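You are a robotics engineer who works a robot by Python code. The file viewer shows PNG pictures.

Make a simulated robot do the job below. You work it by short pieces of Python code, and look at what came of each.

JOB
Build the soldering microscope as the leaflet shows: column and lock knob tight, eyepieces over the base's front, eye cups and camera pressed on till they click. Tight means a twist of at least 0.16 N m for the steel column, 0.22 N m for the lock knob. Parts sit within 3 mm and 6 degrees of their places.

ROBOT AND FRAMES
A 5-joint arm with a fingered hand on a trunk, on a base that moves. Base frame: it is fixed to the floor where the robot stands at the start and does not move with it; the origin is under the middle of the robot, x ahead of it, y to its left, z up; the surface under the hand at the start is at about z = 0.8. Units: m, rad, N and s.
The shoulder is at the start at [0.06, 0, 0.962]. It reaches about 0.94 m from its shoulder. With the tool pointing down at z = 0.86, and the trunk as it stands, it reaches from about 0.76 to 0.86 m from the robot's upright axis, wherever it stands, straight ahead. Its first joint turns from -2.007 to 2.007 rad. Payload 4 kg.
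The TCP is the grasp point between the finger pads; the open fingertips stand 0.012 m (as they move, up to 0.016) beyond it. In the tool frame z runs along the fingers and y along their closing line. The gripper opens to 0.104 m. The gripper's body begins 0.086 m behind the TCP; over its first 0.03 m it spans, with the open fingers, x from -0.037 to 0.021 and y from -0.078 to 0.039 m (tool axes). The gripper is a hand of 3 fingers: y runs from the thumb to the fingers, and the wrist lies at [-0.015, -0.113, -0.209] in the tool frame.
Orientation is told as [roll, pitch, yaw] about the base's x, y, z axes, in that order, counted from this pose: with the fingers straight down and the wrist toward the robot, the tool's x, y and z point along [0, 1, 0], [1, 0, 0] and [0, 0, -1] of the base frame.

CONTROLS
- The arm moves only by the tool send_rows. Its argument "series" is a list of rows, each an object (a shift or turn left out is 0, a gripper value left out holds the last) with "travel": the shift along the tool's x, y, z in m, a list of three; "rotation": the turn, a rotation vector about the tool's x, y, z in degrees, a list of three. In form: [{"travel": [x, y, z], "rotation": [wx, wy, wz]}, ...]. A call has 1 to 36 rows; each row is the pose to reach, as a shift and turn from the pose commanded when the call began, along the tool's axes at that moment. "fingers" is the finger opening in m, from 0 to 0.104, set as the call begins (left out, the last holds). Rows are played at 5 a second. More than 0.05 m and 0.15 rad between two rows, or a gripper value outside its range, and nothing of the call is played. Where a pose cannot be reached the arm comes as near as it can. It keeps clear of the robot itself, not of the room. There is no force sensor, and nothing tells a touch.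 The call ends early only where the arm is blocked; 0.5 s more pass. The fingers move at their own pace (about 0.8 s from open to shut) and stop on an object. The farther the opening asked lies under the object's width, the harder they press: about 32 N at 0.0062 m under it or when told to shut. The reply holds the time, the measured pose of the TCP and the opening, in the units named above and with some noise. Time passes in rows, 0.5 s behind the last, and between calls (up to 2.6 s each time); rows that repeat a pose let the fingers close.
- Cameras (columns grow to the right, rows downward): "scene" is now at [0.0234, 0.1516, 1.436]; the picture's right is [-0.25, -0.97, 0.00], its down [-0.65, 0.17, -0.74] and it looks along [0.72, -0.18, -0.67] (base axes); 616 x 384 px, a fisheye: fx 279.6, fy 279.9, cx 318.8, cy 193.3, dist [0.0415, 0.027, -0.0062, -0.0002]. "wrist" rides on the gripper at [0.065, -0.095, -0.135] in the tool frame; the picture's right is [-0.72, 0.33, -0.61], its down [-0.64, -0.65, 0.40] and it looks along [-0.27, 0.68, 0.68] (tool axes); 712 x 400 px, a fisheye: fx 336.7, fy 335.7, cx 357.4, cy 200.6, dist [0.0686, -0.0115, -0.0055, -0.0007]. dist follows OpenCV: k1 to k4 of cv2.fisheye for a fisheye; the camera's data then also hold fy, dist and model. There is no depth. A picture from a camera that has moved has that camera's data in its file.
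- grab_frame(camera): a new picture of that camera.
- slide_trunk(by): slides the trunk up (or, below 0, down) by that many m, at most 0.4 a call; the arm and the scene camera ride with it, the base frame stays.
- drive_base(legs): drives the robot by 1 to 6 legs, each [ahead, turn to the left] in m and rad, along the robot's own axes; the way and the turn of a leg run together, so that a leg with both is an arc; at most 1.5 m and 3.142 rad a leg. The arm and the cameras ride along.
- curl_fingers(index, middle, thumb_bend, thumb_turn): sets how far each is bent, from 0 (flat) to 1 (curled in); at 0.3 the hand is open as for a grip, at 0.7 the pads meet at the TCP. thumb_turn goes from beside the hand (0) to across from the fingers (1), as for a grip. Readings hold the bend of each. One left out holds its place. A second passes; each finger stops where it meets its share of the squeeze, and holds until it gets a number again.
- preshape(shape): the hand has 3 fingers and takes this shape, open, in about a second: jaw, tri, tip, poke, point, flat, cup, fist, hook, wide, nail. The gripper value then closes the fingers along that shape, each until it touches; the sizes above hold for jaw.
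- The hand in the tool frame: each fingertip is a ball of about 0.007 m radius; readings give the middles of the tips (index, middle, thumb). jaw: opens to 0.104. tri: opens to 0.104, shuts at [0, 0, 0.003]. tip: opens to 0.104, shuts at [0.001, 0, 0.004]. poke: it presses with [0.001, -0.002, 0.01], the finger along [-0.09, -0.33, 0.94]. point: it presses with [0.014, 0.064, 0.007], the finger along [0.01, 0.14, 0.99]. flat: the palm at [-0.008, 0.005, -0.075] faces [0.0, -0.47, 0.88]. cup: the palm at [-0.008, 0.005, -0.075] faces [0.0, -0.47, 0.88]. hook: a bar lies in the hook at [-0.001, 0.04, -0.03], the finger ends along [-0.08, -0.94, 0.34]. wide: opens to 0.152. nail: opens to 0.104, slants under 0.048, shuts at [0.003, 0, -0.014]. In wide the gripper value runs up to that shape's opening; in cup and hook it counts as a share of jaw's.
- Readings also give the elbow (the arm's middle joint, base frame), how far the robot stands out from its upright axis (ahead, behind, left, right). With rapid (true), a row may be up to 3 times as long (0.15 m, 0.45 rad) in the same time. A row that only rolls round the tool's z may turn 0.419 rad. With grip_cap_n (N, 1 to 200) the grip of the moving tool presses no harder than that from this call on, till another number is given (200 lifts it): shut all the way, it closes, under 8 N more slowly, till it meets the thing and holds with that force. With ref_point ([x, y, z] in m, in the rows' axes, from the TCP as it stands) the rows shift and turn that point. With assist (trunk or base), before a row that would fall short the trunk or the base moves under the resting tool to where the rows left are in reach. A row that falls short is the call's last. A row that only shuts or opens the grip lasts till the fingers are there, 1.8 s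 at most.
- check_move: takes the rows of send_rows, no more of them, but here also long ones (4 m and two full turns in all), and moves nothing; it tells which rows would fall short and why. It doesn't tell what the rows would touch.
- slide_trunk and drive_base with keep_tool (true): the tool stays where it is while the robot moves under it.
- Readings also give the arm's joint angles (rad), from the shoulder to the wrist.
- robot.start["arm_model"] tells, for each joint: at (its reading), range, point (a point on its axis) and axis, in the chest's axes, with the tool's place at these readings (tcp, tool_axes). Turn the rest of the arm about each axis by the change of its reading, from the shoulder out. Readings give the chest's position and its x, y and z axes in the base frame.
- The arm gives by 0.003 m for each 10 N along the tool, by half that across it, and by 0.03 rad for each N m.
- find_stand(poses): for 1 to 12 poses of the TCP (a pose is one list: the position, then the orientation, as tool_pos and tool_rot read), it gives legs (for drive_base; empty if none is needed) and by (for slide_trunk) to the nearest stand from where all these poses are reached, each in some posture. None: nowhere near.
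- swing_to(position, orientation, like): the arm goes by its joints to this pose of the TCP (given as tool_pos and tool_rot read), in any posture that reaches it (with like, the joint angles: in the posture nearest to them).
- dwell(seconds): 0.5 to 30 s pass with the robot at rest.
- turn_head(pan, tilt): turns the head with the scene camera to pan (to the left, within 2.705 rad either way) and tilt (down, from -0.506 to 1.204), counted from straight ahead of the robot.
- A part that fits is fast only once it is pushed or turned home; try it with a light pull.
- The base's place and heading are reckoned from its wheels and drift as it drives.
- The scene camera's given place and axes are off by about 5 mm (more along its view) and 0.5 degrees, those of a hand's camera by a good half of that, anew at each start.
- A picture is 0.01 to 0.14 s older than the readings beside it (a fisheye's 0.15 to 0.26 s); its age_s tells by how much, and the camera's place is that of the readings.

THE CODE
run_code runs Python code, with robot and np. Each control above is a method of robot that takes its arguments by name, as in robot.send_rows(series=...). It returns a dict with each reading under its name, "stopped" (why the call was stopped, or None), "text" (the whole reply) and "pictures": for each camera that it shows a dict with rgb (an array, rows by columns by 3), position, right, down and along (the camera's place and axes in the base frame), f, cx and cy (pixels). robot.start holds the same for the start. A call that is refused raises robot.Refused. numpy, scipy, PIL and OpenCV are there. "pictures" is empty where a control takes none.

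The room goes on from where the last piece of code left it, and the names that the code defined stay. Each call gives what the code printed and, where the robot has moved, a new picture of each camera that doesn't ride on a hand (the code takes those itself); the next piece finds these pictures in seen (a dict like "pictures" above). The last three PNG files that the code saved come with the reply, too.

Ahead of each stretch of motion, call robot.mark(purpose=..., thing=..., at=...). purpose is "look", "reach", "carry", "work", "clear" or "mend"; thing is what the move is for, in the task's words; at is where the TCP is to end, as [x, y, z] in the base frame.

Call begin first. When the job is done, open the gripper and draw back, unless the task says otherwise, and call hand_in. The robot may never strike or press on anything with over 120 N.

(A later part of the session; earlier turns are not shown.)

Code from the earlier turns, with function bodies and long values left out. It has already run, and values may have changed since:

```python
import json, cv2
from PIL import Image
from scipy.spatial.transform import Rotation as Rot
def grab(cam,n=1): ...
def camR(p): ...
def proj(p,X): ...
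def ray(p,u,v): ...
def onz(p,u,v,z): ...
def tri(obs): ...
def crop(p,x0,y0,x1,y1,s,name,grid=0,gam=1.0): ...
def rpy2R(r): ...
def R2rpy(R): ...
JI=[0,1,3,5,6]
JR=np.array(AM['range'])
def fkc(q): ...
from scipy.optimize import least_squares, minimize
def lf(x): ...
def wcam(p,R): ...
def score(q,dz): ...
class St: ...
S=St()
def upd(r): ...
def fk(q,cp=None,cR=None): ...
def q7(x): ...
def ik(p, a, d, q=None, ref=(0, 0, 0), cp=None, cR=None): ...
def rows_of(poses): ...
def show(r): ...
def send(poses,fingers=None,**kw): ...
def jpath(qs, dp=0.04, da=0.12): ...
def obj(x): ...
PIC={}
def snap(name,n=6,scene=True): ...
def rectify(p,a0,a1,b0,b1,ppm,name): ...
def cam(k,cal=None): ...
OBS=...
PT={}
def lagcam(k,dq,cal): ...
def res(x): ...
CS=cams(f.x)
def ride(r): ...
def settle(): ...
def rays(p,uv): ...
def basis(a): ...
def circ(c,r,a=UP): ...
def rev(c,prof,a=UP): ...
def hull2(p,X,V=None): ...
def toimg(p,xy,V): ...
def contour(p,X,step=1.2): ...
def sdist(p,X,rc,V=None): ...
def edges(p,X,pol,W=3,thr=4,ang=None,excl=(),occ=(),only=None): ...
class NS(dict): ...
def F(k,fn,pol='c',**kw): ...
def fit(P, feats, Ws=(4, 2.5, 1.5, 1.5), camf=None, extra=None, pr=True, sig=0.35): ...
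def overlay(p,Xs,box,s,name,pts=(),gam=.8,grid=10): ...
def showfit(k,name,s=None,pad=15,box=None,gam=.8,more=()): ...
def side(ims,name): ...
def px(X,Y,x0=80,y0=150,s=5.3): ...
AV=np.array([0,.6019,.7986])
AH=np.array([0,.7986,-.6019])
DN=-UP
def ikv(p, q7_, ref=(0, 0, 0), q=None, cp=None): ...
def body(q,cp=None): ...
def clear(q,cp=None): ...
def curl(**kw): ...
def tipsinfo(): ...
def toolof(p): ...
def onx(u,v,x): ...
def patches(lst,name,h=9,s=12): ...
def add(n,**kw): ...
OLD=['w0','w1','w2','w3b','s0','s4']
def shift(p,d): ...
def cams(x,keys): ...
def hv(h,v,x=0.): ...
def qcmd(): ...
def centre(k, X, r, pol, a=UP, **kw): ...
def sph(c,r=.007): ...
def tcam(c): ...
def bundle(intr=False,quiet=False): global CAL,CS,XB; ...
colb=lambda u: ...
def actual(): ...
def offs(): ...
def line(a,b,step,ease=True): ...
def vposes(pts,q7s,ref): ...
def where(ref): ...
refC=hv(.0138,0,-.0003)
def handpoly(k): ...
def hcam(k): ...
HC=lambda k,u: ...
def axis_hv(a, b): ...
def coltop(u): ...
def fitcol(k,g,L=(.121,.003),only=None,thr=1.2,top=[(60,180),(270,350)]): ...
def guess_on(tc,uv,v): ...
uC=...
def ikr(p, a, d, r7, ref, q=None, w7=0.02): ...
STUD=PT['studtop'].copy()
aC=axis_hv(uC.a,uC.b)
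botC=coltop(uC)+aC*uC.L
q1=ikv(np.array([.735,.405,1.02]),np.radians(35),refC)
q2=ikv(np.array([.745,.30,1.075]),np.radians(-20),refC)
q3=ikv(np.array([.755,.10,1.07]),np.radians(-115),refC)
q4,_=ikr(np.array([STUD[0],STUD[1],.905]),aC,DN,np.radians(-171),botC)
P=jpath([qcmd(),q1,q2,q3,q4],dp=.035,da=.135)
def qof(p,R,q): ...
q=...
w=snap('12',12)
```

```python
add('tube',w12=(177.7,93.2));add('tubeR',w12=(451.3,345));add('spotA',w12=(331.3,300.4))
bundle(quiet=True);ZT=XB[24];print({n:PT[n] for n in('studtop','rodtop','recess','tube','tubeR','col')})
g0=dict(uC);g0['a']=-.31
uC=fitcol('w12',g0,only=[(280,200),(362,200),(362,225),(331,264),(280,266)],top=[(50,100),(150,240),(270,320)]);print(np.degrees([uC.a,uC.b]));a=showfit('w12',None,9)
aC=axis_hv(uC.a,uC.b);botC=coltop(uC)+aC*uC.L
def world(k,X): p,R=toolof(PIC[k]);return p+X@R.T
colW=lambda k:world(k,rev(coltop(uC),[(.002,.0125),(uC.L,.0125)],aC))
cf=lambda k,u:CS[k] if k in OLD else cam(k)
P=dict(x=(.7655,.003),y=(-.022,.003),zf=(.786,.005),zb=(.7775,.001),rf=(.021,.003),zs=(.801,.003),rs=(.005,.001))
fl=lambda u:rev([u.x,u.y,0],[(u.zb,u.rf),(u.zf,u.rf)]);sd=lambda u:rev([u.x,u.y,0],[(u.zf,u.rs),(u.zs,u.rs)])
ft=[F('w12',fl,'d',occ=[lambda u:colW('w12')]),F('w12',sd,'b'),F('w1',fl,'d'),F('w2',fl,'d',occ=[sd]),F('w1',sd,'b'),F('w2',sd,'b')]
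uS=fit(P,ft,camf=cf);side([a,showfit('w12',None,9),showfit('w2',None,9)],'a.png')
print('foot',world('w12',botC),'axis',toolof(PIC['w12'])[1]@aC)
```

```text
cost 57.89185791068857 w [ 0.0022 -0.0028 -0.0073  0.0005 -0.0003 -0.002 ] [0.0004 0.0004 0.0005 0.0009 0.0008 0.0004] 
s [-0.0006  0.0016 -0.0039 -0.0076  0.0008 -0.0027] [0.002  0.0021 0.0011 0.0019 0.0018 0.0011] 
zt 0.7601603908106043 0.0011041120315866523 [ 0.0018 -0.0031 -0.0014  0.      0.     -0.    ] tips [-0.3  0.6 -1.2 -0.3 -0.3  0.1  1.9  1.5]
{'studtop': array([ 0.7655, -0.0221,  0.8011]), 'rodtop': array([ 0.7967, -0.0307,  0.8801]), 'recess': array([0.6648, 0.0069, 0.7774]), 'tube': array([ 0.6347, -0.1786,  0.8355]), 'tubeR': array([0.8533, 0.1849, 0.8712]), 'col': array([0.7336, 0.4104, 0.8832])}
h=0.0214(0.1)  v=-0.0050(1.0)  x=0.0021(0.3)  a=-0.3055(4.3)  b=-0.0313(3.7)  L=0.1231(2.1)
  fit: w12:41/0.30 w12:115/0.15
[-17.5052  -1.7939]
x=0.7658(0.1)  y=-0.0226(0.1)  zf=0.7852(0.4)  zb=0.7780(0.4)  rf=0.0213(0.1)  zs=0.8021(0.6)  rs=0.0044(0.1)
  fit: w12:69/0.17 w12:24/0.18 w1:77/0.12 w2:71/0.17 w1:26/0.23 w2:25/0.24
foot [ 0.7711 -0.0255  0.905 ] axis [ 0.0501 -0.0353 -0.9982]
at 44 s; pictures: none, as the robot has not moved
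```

View /workdir/runs/start0/a.png

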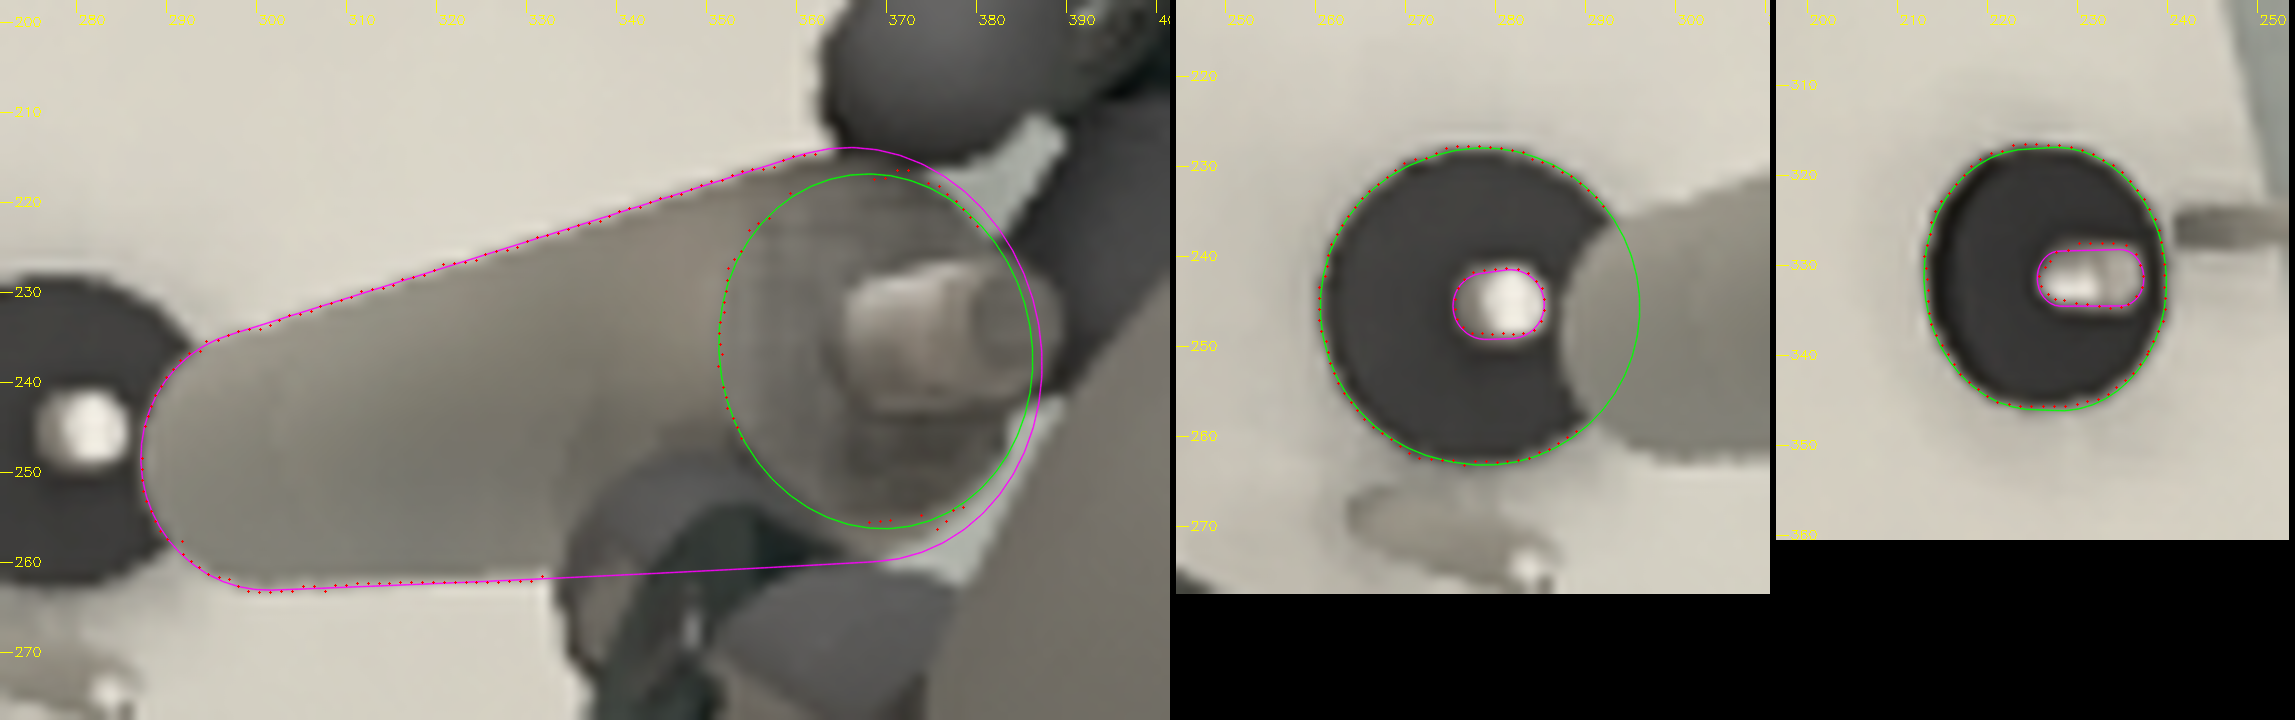

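```python
def side(ims,name):
    H=max(i.shape[0] for i in ims);im=np.hstack([np.pad(i,((0,H-i.shape[0]),(0,6),(0,0))) for i in ims])
    if max(im.shape[:2])>1900: s=1900/max(im.shape[:2]);im=cv2.resize(im,None,fx=s,fy=s,interpolation=cv2.INTER_AREA)
    Image.fromarray(im).save(name)
STUD=np.array([.7657,-.0224,.802]);ZF=.7853
def colfit(k,g,**kw):
    global uC,aC,botC
    kw.setdefault('only',[(270,200),(362,200),(362,225),(331,266),(270,275)]);kw.setdefault('top',[(50,100),(150,240),(270,320)])
    uC=fitcol(k,g,L=(.1205,.001),**kw);aC=axis_hv(uC.a,uC.b);botC=coltop(uC)+aC*uC.L
    print('tilt in hand',np.degrees([uC.a,uC.b]),'top',world(k,coltop(uC)),'foot',world(k,botC),'axis',toolof(PIC[k])[1]@aC)
colfit('w12',uC)
def eref(ref):
    p,R=actual();return p+R@ref-(S.Cp+S.CR@ref)
E=eref(botC);print('E',E*1000)
qd,e_=ikr(STUD+[0,0,.007]-E,aC,DN,np.radians(-171),botC);print(qd,e_)
qm,_=ikr(STUD+[0,0,.06]-E,aC,DN,np.radians(-171),botC)
send(jpath([qcmd(),qm,qd],dp=.018));settle();tipsinfo()
w=snap('13',12);colfit('w13',uC);a=showfit('w13',None,8,box=(265,200,400,285))
u=fit(dict(x=(STUD[0],.003),y=(STUD[1],.003),rf=(.0213,.0003)),[F('w13',lambda u:rev([u.x,u.y,0],[(.7778,u.rf),(ZF,u.rf)]),'d',occ=[lambda u:colW('w13')])])
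side([a,showfit('w13',None,8)],'a.png')
```

```text
h=0.0215(0.1)  v=-0.0043(1.0)  x=0.0019(0.3)  a=-0.3101(2.9)  b=-0.0275(2.2)  L=0.1209(0.9)
  fit: w12:39/0.28 w12:116/0.16
tilt in hand [-17.7678  -1.5764] top [ 0.7648 -0.0209  1.0272] foot [ 0.7712 -0.0258  0.9066] axis [ 0.0526 -0.0406 -0.9978]
E [-1.5384 -1.3075  1.5607]
[ 0.314   0.8751  0.      1.5633  0.      1.0136 -2.9845] 1.2463334810701931
t 45.8 stop None pos [0.7857, -0.0235, 0.9179] rpy [0.055, 0.334, 2.707] open 0.0205 bend [0.6, 0.58, 0.66, 1.0] q [0.309, 0.873, 0.0, 1.569, 0.0, 1.016, -2.979] chest [0.2531, 0.141, 1.2091] xyh [0.2531, 0.1411, 0.014]
  err mm [-0.2  2.2  0.3] deg [-0.11  0.34 -0.18]
t 46.3 bend [0.6, 0.58, 0.66, 1.0] open 0.0205 tips [[0.0081, 0.0342, -0.0197], [-0.0112, 0.0332, -0.0129], [0.0007, 0.002, -0.004]] h [0.0392 0.0343 0.004 ] v [ 0.0049  0.0097 -0.002 ]
h=0.0219(0.1)  v=-0.0028(1.0)  x=0.0015(0.3)  a=-0.3326(3.0)  b=-0.0307(2.2)  L=0.1205(0.9)
  fit: w13:40/0.20 w13:119/0.15
tilt in hand [-19.0576  -1.7589] top [ 0.764  -0.0165  0.927 ] foot [ 0.7652 -0.02    0.8065] axis [ 0.0098 -0.0288 -0.9995]
x=0.7646(0.1)  y=-0.0213(0.1)  rf=0.0213(0.1)
  fit: w13:88/0.12
at 46 s; pictures: scene, w.png, a.png
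```

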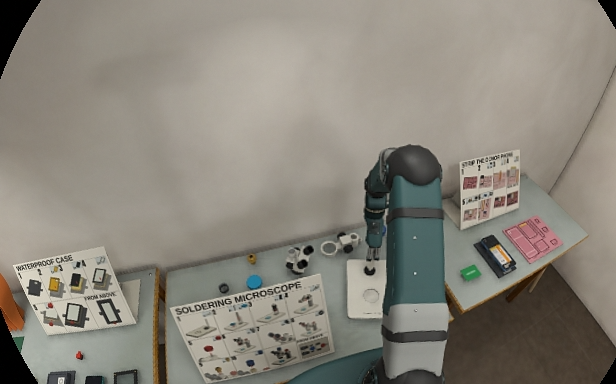

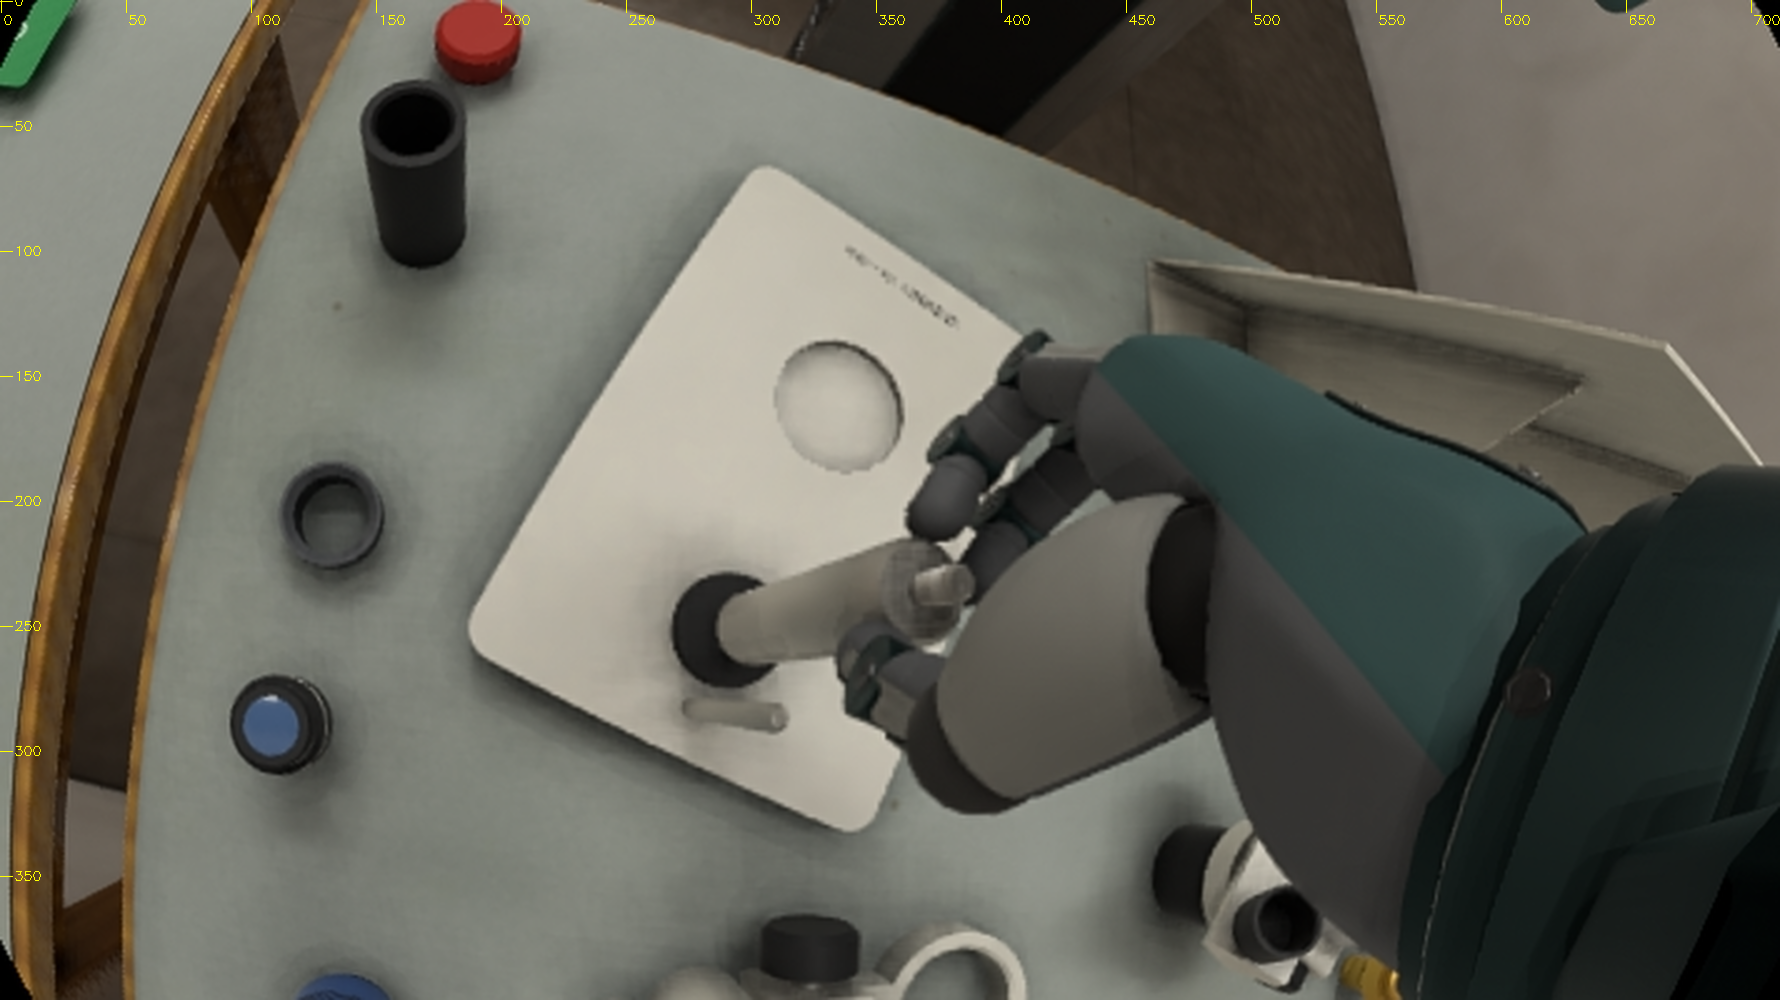

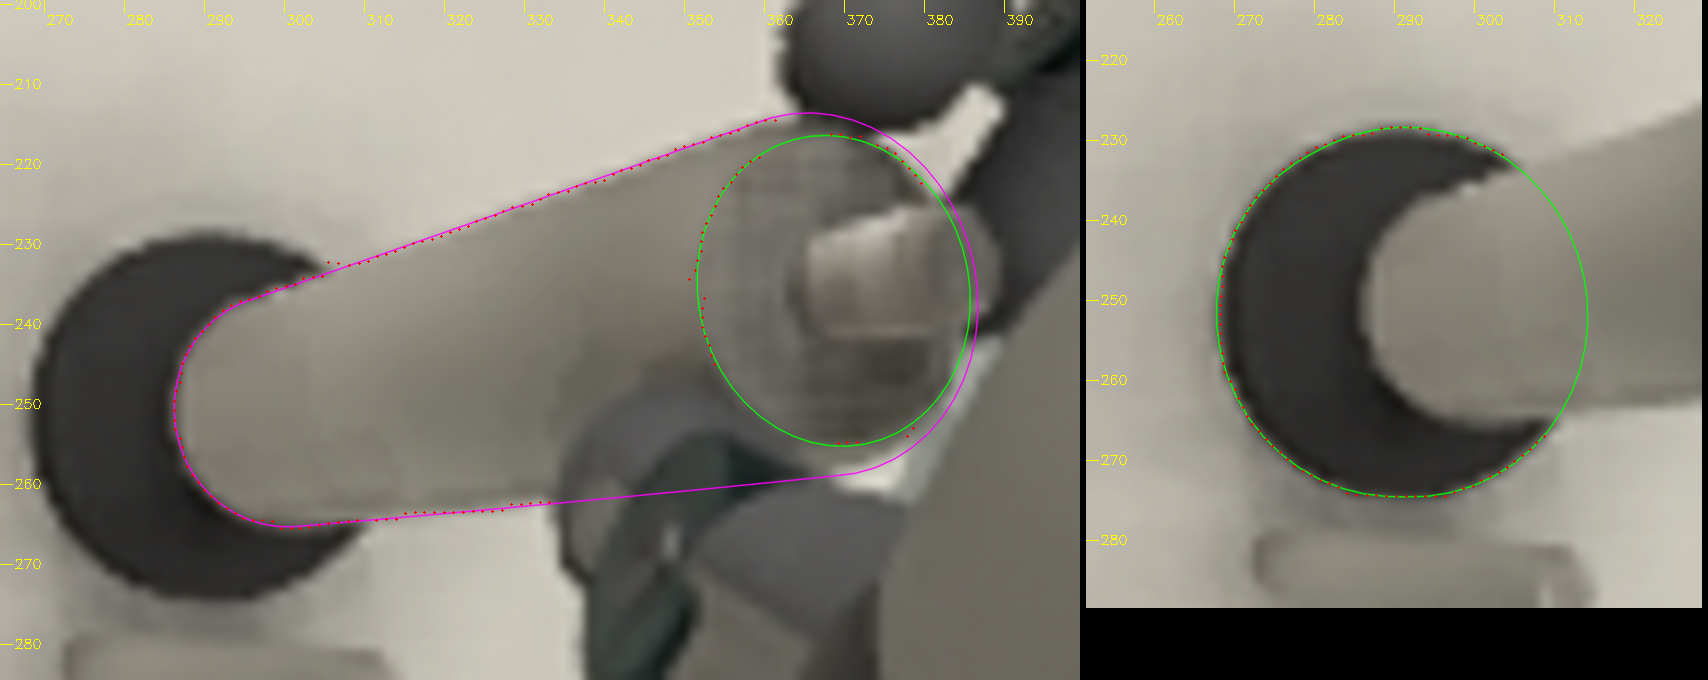

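```python
def nudge(steps,**kw):
    # steps: shifts in the base frame from the commanded pose; the orientation follows the arm's plane
    out=[];sh=S.cp+S.cR@[.06,0,0]
    ang=lambda p:np.arctan2(p[1]-sh[1],p[0]-sh[0])
    ref=np.array(kw.pop('ref',np.zeros(3)));X=S.Cp+S.CR@ref
    for d in steps:
        Y=X+np.array(d);R=Rot.from_euler('z',ang(Y)-ang(X)).as_matrix()@S.CR;out.append((Y-R@ref,R))
    return send(out,**kw)
def flangefit(k):
    return fit(dict(x=(STUD[0],.003),y=(STUD[1],.003),rf=(.0213,.0003)),[F(k,lambda u:rev([u.x,u.y,0],[(.7778,u.rf),(ZF,u.rf)]),'d',occ=[lambda u:colW(k)])])
def colcheck(name,**kw):
    snap(name,10);k='w'+name;colfit(k,uC,**kw);a=showfit(k,None,8,box=(265,195,400,285));u=flangefit(k);side([a,showfit(k,None,8)],'a.png')
    d=world(k,botC)-[u.x,u.y,ZF];t=world(k,coltop(uC))-[u.x,u.y,ZF];print('foot - flange mm',(d*1000).round(1),'top - flange',(t*1000).round(1));return d,t
nudge([[-.0004,-.0008,-.0015],[-.0006,-.0013,-.003]],ref=botC);settle()
d,t=colcheck('14')
```

```text
t 47.3 stop None pos [0.7841, -0.0257, 0.9155] rpy [0.051, 0.333, 2.707] open 0.0205 bend [0.6, 0.58, 0.66, 1.0] q [0.312, 0.878, 0.0, 1.569, 0.0, 1.011, -2.983] chest [0.2529, 0.141, 1.2091] xyh [0.2531, 0.1411, 0.014]
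  err mm [-1.2  1.3  0.9] deg [0.11 0.3  0.07]
h=0.0219(0.1)  v=-0.0025(0.9)  x=0.0015(0.3)  a=-0.3338(2.8)  b=-0.0299(2.2)  L=0.1205(0.9)
  fit: w14:41/0.18 w14:119/0.15
tilt in hand [-19.123   -1.7144] top [ 0.7638 -0.0184  0.9244] foot [ 0.7651 -0.0217  0.8039] axis [ 0.0108 -0.0272 -0.9996]
x=0.7651(0.1)  y=-0.0215(0.1)  rf=0.0213(0.1)
  fit: w14:88/0.14
foot - flange mm [-0.  -0.2 18.6] top - flange [ -1.3   3.  139.1]
at 48 s; pictures: scene, w.png, a.png
```

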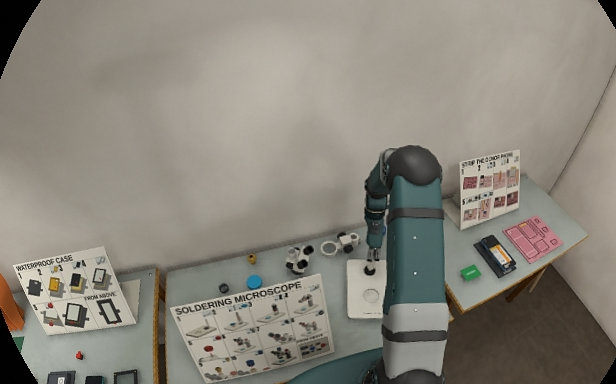

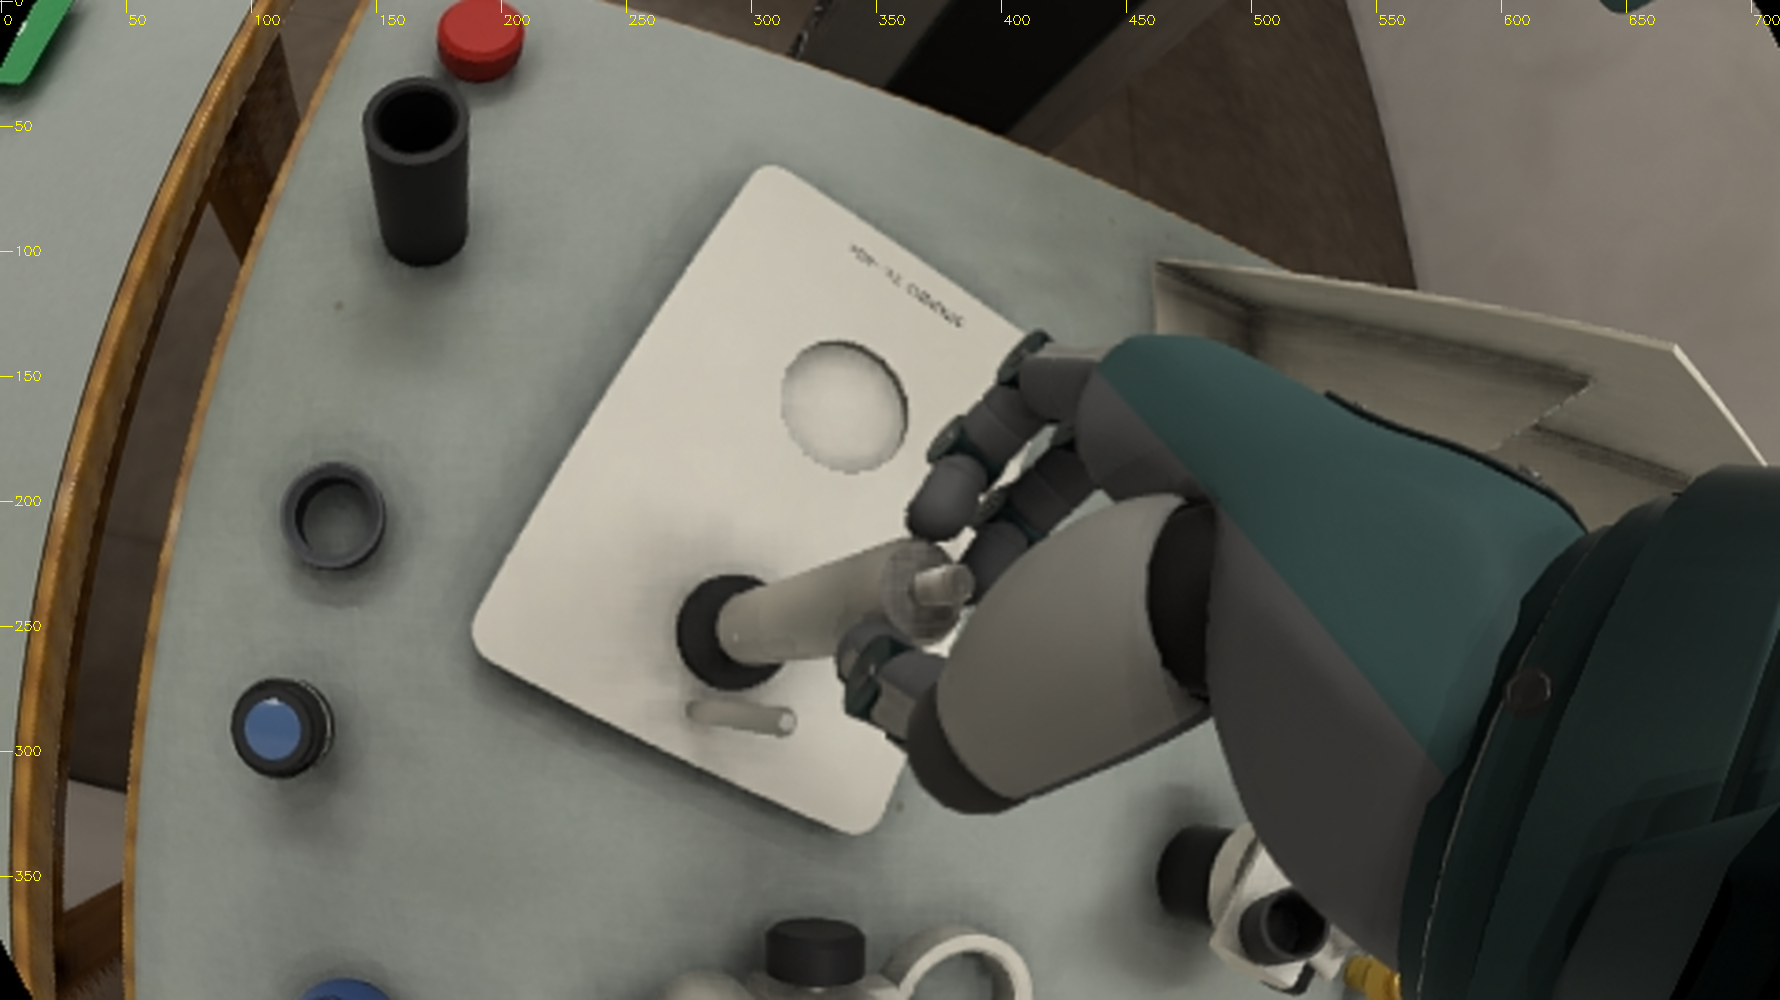

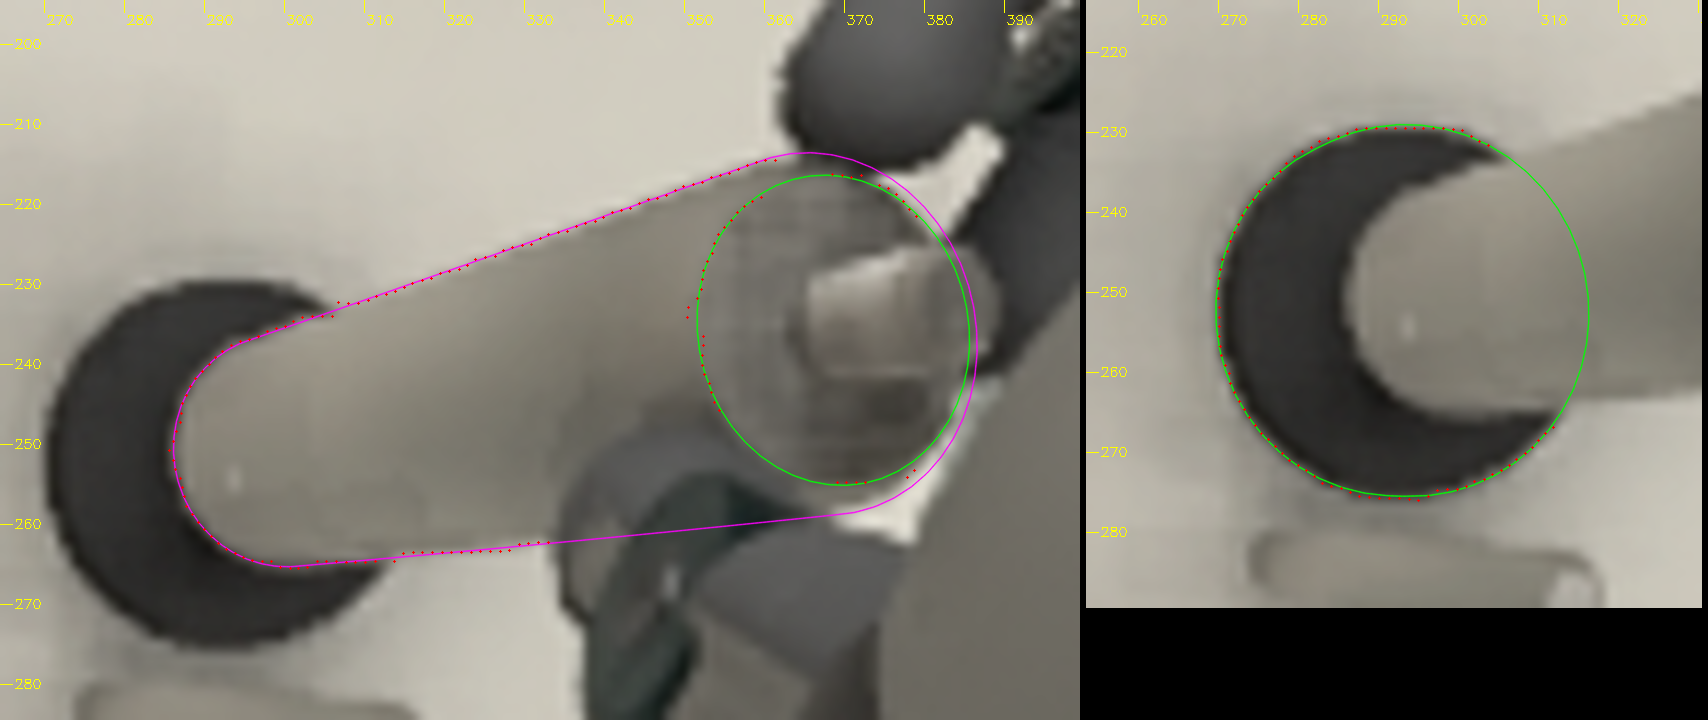

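```python
nudge([[0,0,-.0015],[0,0,-.003],[0,0,-.0045],[0,0,-.006],[.0003,-.0007,-.008],[.0006,-.0015,-.010]],ref=botC);settle();tipsinfo()
d,t=colcheck('15')
```

```text
t 49.4 stop None pos [0.7845, -0.028, 0.9045] rpy [0.051, 0.332, 2.707] open 0.0205 bend [0.6, 0.58, 0.66, 1.0] q [0.316, 0.902, 0.0, 1.557, 0.0, 1.0, -2.986] chest [0.253, 0.1411, 1.2091] xyh [0.2531, 0.1411, 0.014]
  err mm [-1.4  0.6 -0.1] deg [0.14 0.35 0.21]
t 49.9 bend [0.6, 0.58, 0.66, 1.0] open 0.0205 tips [[0.0081, 0.0342, -0.0197], [-0.0122, 0.0327, -0.0123], [0.0007, 0.002, -0.004]] h [0.0392 0.0335 0.004 ] v [ 0.0049  0.0099 -0.002 ]
h=0.0217(0.1)  v=-0.0027(0.9)  x=0.0018(0.3)  a=-0.3232(2.6)  b=-0.0463(2.1)  L=0.1204(0.9)
  fit: w15:40/0.25 w15:117/0.14
tilt in hand [-18.5174  -2.6541] top [ 0.7651 -0.0212  0.9147] foot [ 0.766  -0.0221  0.7943] axis [ 0.007  -0.0073 -0.9999]
x=0.7657(0.1)  y=-0.0218(0.1)  rf=0.0214(0.1)
  fit: w15:92/0.17
foot - flange mm [ 0.2 -0.3  9. ] top - flange [ -0.6   0.6 129.4]
at 50 s; pictures: scene, w.png, a.png
```

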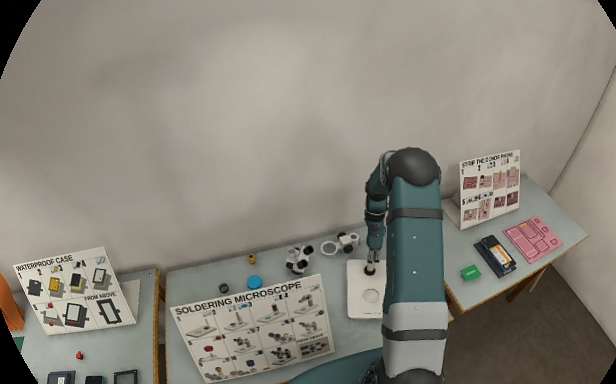

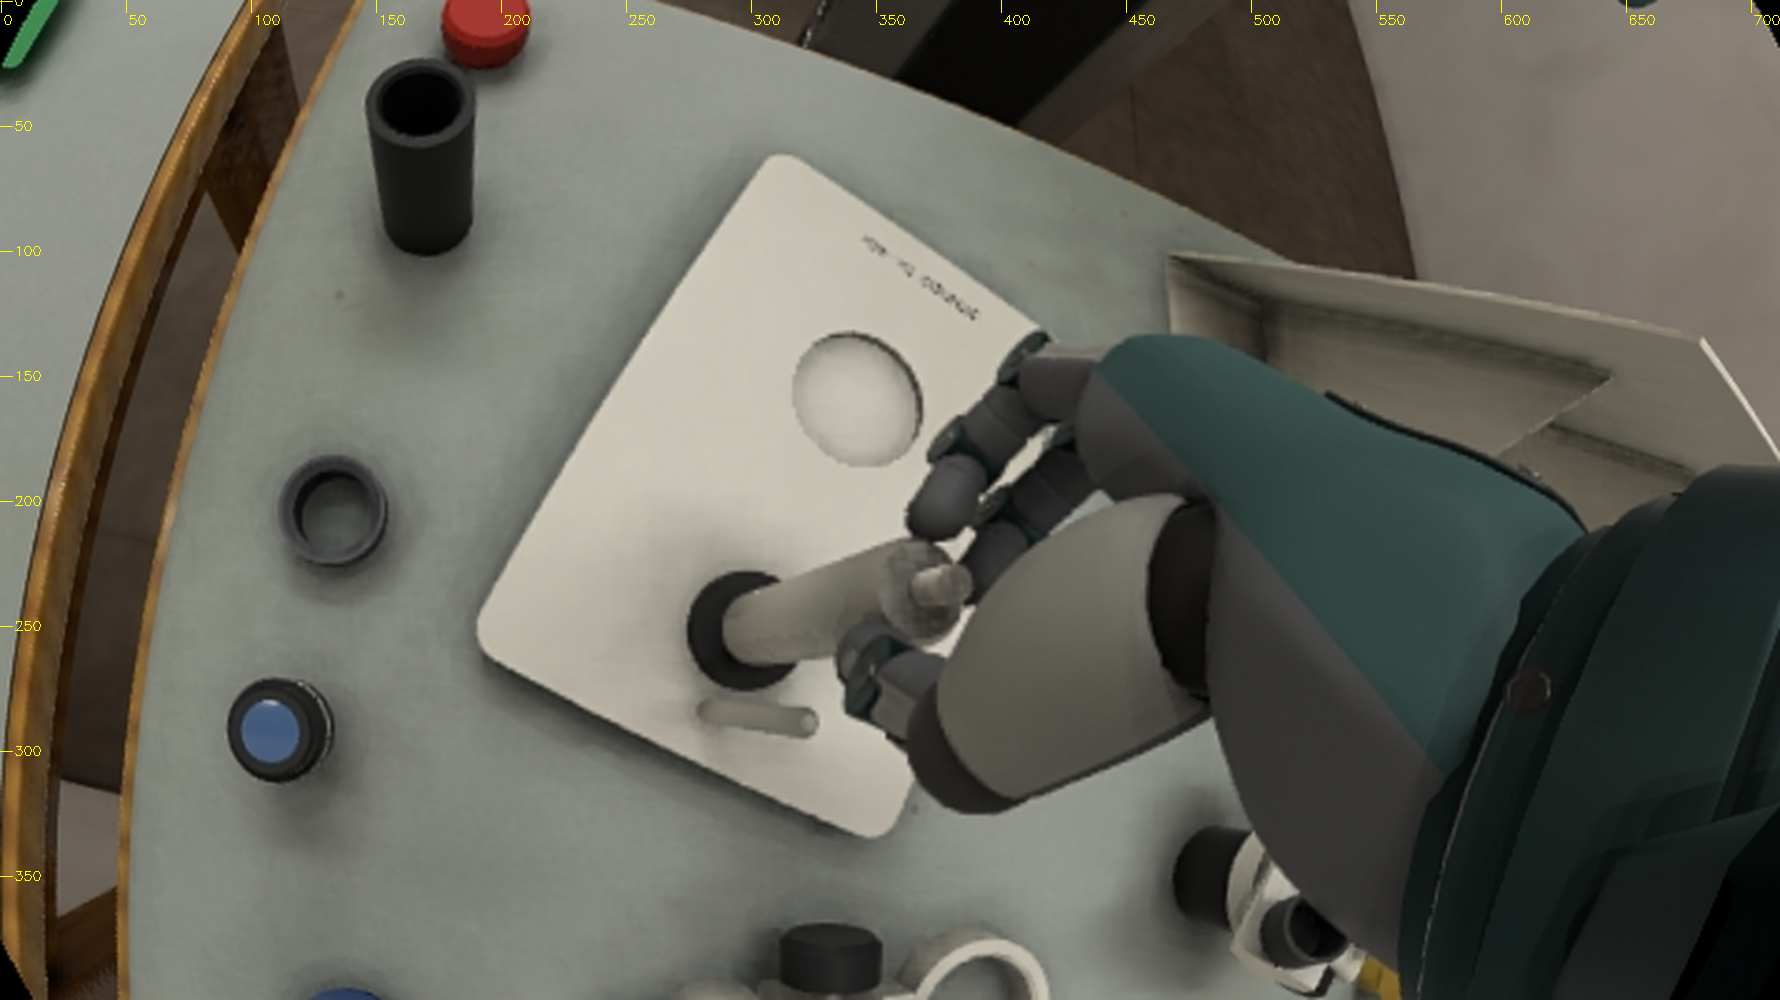

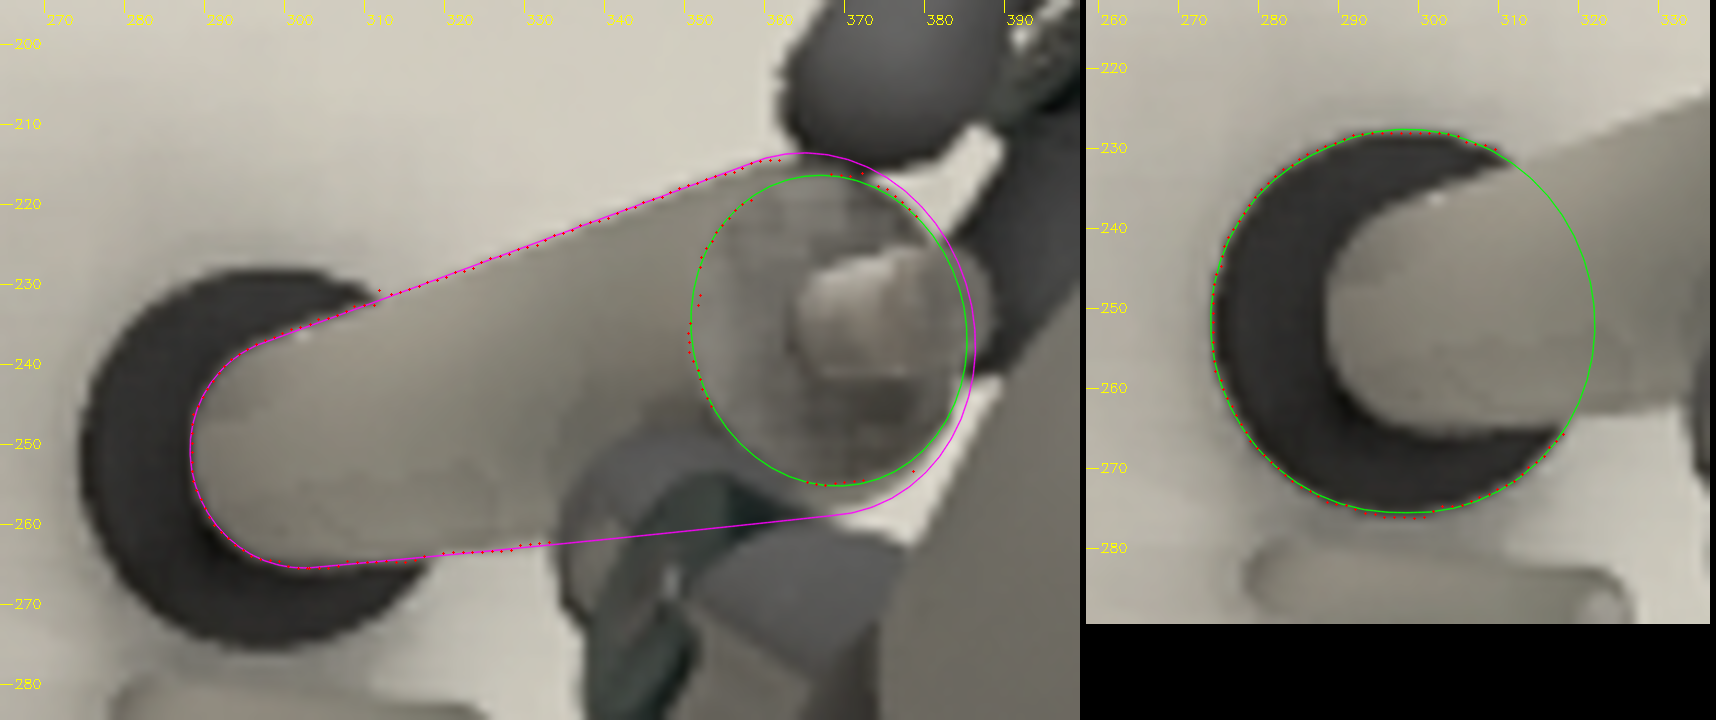

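```python
nudge([[0,0,-.002],[0,0,-.004],[0,0,-.006],[0,0,-.0075]],ref=botC);settle();tipsinfo()
d,t=colcheck('16');print(offs())
```

```text
t 50.8 stop None pos [0.7846, -0.0285, 0.901] rpy [0.05, 0.33, 2.705] open 0.0206 bend [0.61, 0.59, 0.66, 1.0] q [0.318, 0.915, 0.0, 1.548, 0.0, 0.998, -2.988] chest [0.2524, 0.1414, 1.2093] xyh [0.2531, 0.1411, 0.014]
  err mm [-1.3  0.1  3.9] deg [0.24 0.43 0.11]
t 51.3 bend [0.61, 0.59, 0.66, 1.0] open 0.0206 tips [[0.008, 0.0327, -0.0189], [-0.0119, 0.0325, -0.0144], [0.0007, 0.002, -0.004]] h [0.0375 0.0346 0.004 ] v [ 0.0046  0.0081 -0.002 ]
h=0.0218(0.1)  v=-0.0027(0.9)  x=0.0014(0.3)  a=-0.3162(2.7)  b=-0.0487(2.1)  L=0.1204(0.9)
  fit: w16:43/0.29 w16:114/0.18
tilt in hand [-18.1153  -2.7923] top [ 0.7647 -0.0209  0.911 ] foot [ 0.7645 -0.0213  0.7905] axis [-0.0019 -0.0032 -1.    ]
x=0.7648(0.1)  y=-0.0219(0.1)  rf=0.0213(0.1)
  fit: w16:94/0.16
foot - flange mm [-0.3  0.6  5.2] top - flange [ -0.1   1.  125.7]
(array([-0.0028, -0.0002,  0.0044]), array([0.0021, 0.0097, 0.0039]))
at 51 s; pictures: scene, w.png, a.png
```

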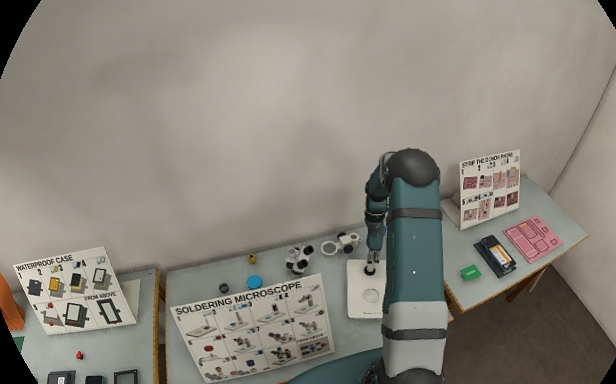

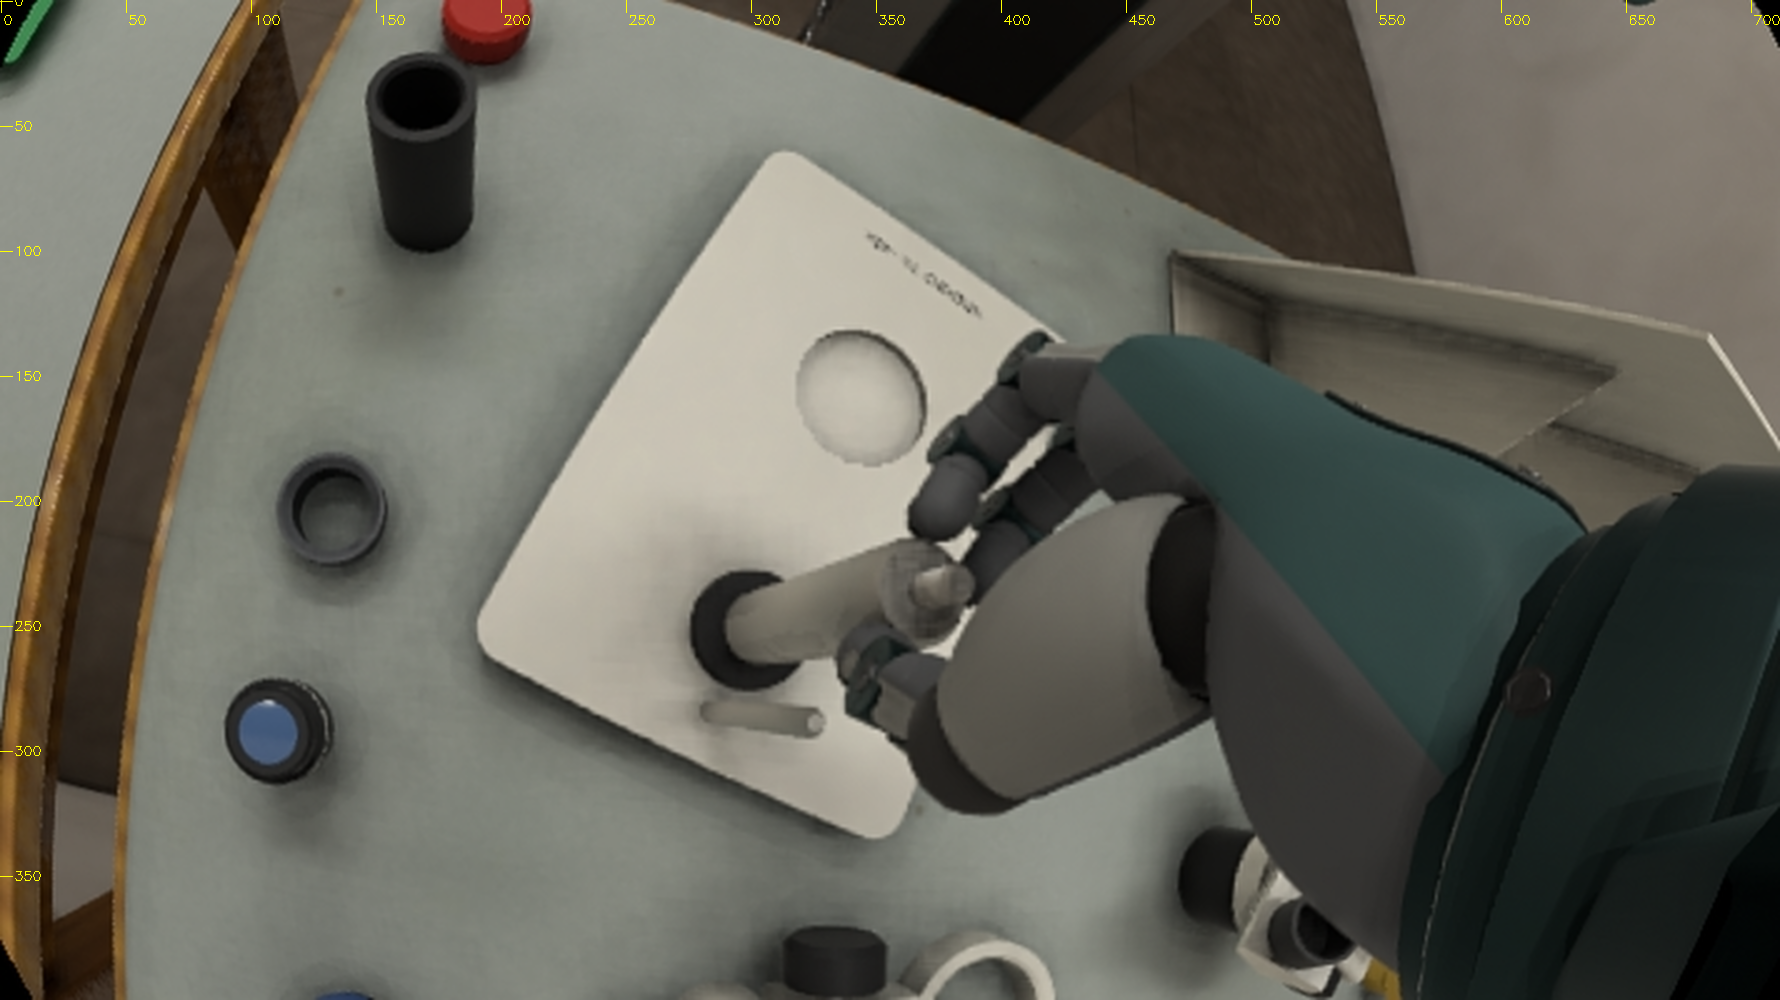

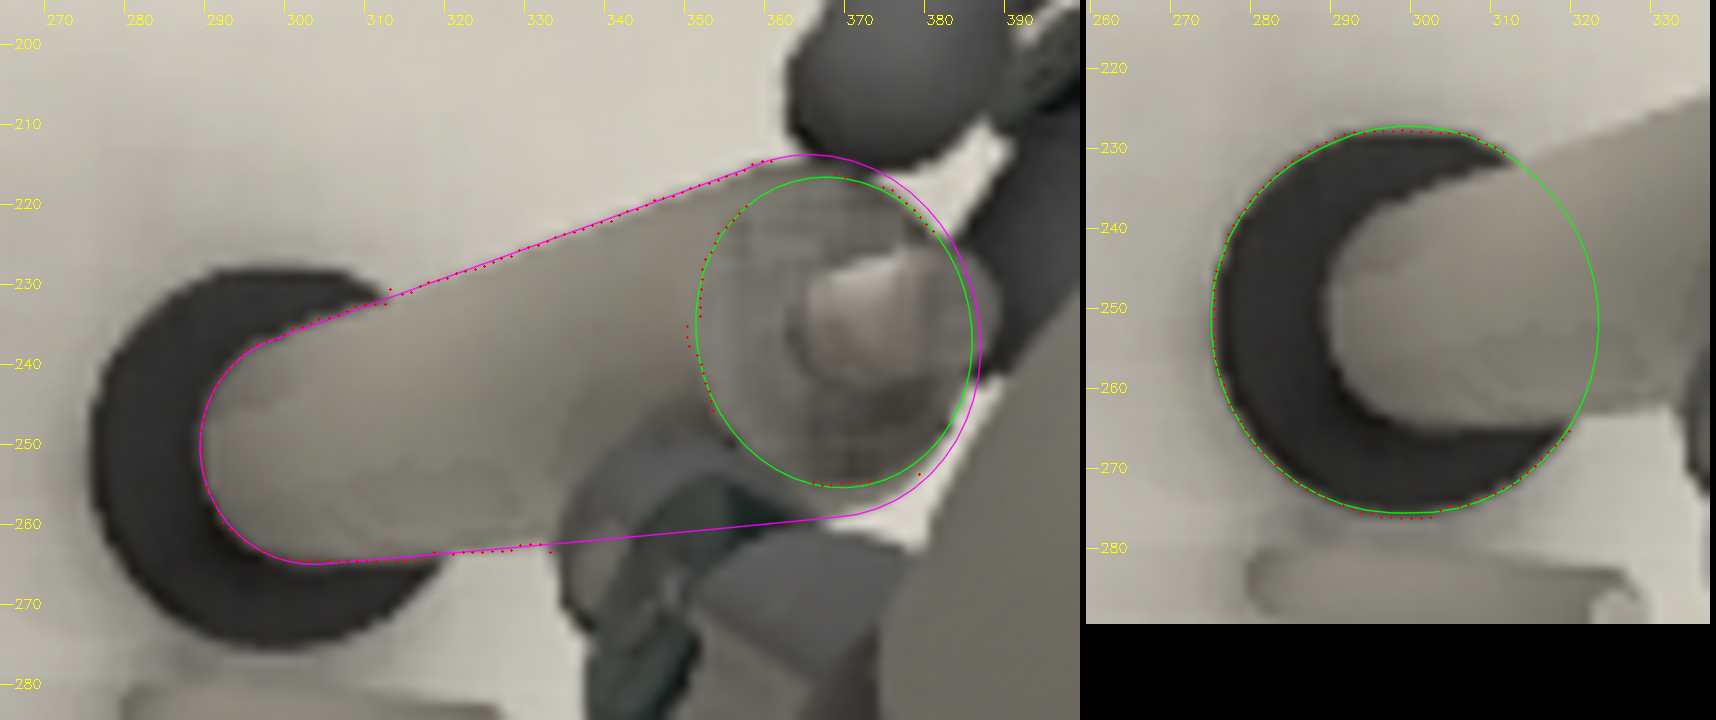

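```python
robot.mark(purpose='work',thing='steel column',at=[.765,-.022,.905])
piv=coltop(uC)+aC*.006;X0=S.Cp+S.CR@piv;print(piv@AH,piv@AV,piv[0],X0,world('w16',piv))
a0=S.CR.T@DN;P=[];q=qcmd();n=7
for s in np.arange(1,n+1)/n:
    a=a0*(1-s)+AV*s;a/=np.linalg.norm(a)
    q,e_=ikr(X0+s*np.array([-.0008,0,.001]),a,DN,np.radians(-171),piv-AH*.001*s,q);P.append(fk(q))
send(P);settle();tipsinfo()
uC['a']=0.;uC['b']=0.;uC['h']=.019;uC['v']=-.005
d,t=colcheck('17',only=[(270,190),(362,190),(362,225),(331,256),(270,262)]);print(offs())
```

```text
0.01994378822562415 0.0030279607038825153 0.001110128712969987 [ 0.7675 -0.0207  0.9003] [ 0.7647 -0.0209  0.905 ]
t 53.1 stop None pos [0.7829, -0.0282, 0.9048] rpy [0.001, 0.633, 2.672] open 0.0216 bend [0.67, 0.62, 0.67, 1.0] q [0.316, 0.756, 0.0, 1.866, 0.0, 0.532, -2.978] chest [0.2529, 0.1411, 1.2091] xyh [0.2531, 0.1411, 0.014]
  err mm [-1.3 -0.   0.4] deg [ 0.28  0.68 -0.39]
t 53.6 bend [0.67, 0.62, 0.67, 1.0] open 0.0216 tips [[0.0082, 0.0302, -0.0222], [-0.011, 0.0311, -0.0158], [0.001, -0.0001, -0.0026]] h [0.0375 0.0343 0.0015] v [ 0.0004  0.0061 -0.0021]
h=0.0182(0.1)  v=-0.0056(0.8)  x=0.0014(0.3)  a=-0.0120(1.4)  b=-0.0003(2.3)  L=0.1203(1.0)
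  fit: w17:45/0.16 w17:89/0.18
tilt in hand [-0.6882 -0.0143] top [ 0.7652 -0.0209  0.9121] foot [ 0.765  -0.0211  0.7918] axis [-0.0022 -0.0018 -1.0001]
x=0.7649(0.1)  y=-0.0214(0.1)  rf=0.0214(0.1)
  fit: w17:91/0.16
foot - flange mm [0.1 0.2 6.5] top - flange [  0.3   0.5 126.8]
(array([-0.0022,  0.0003,  0.002 ]), array([ 0.0033,  0.013 , -0.0034]))
at 54 s; pictures: scene, w.png, a.png
```

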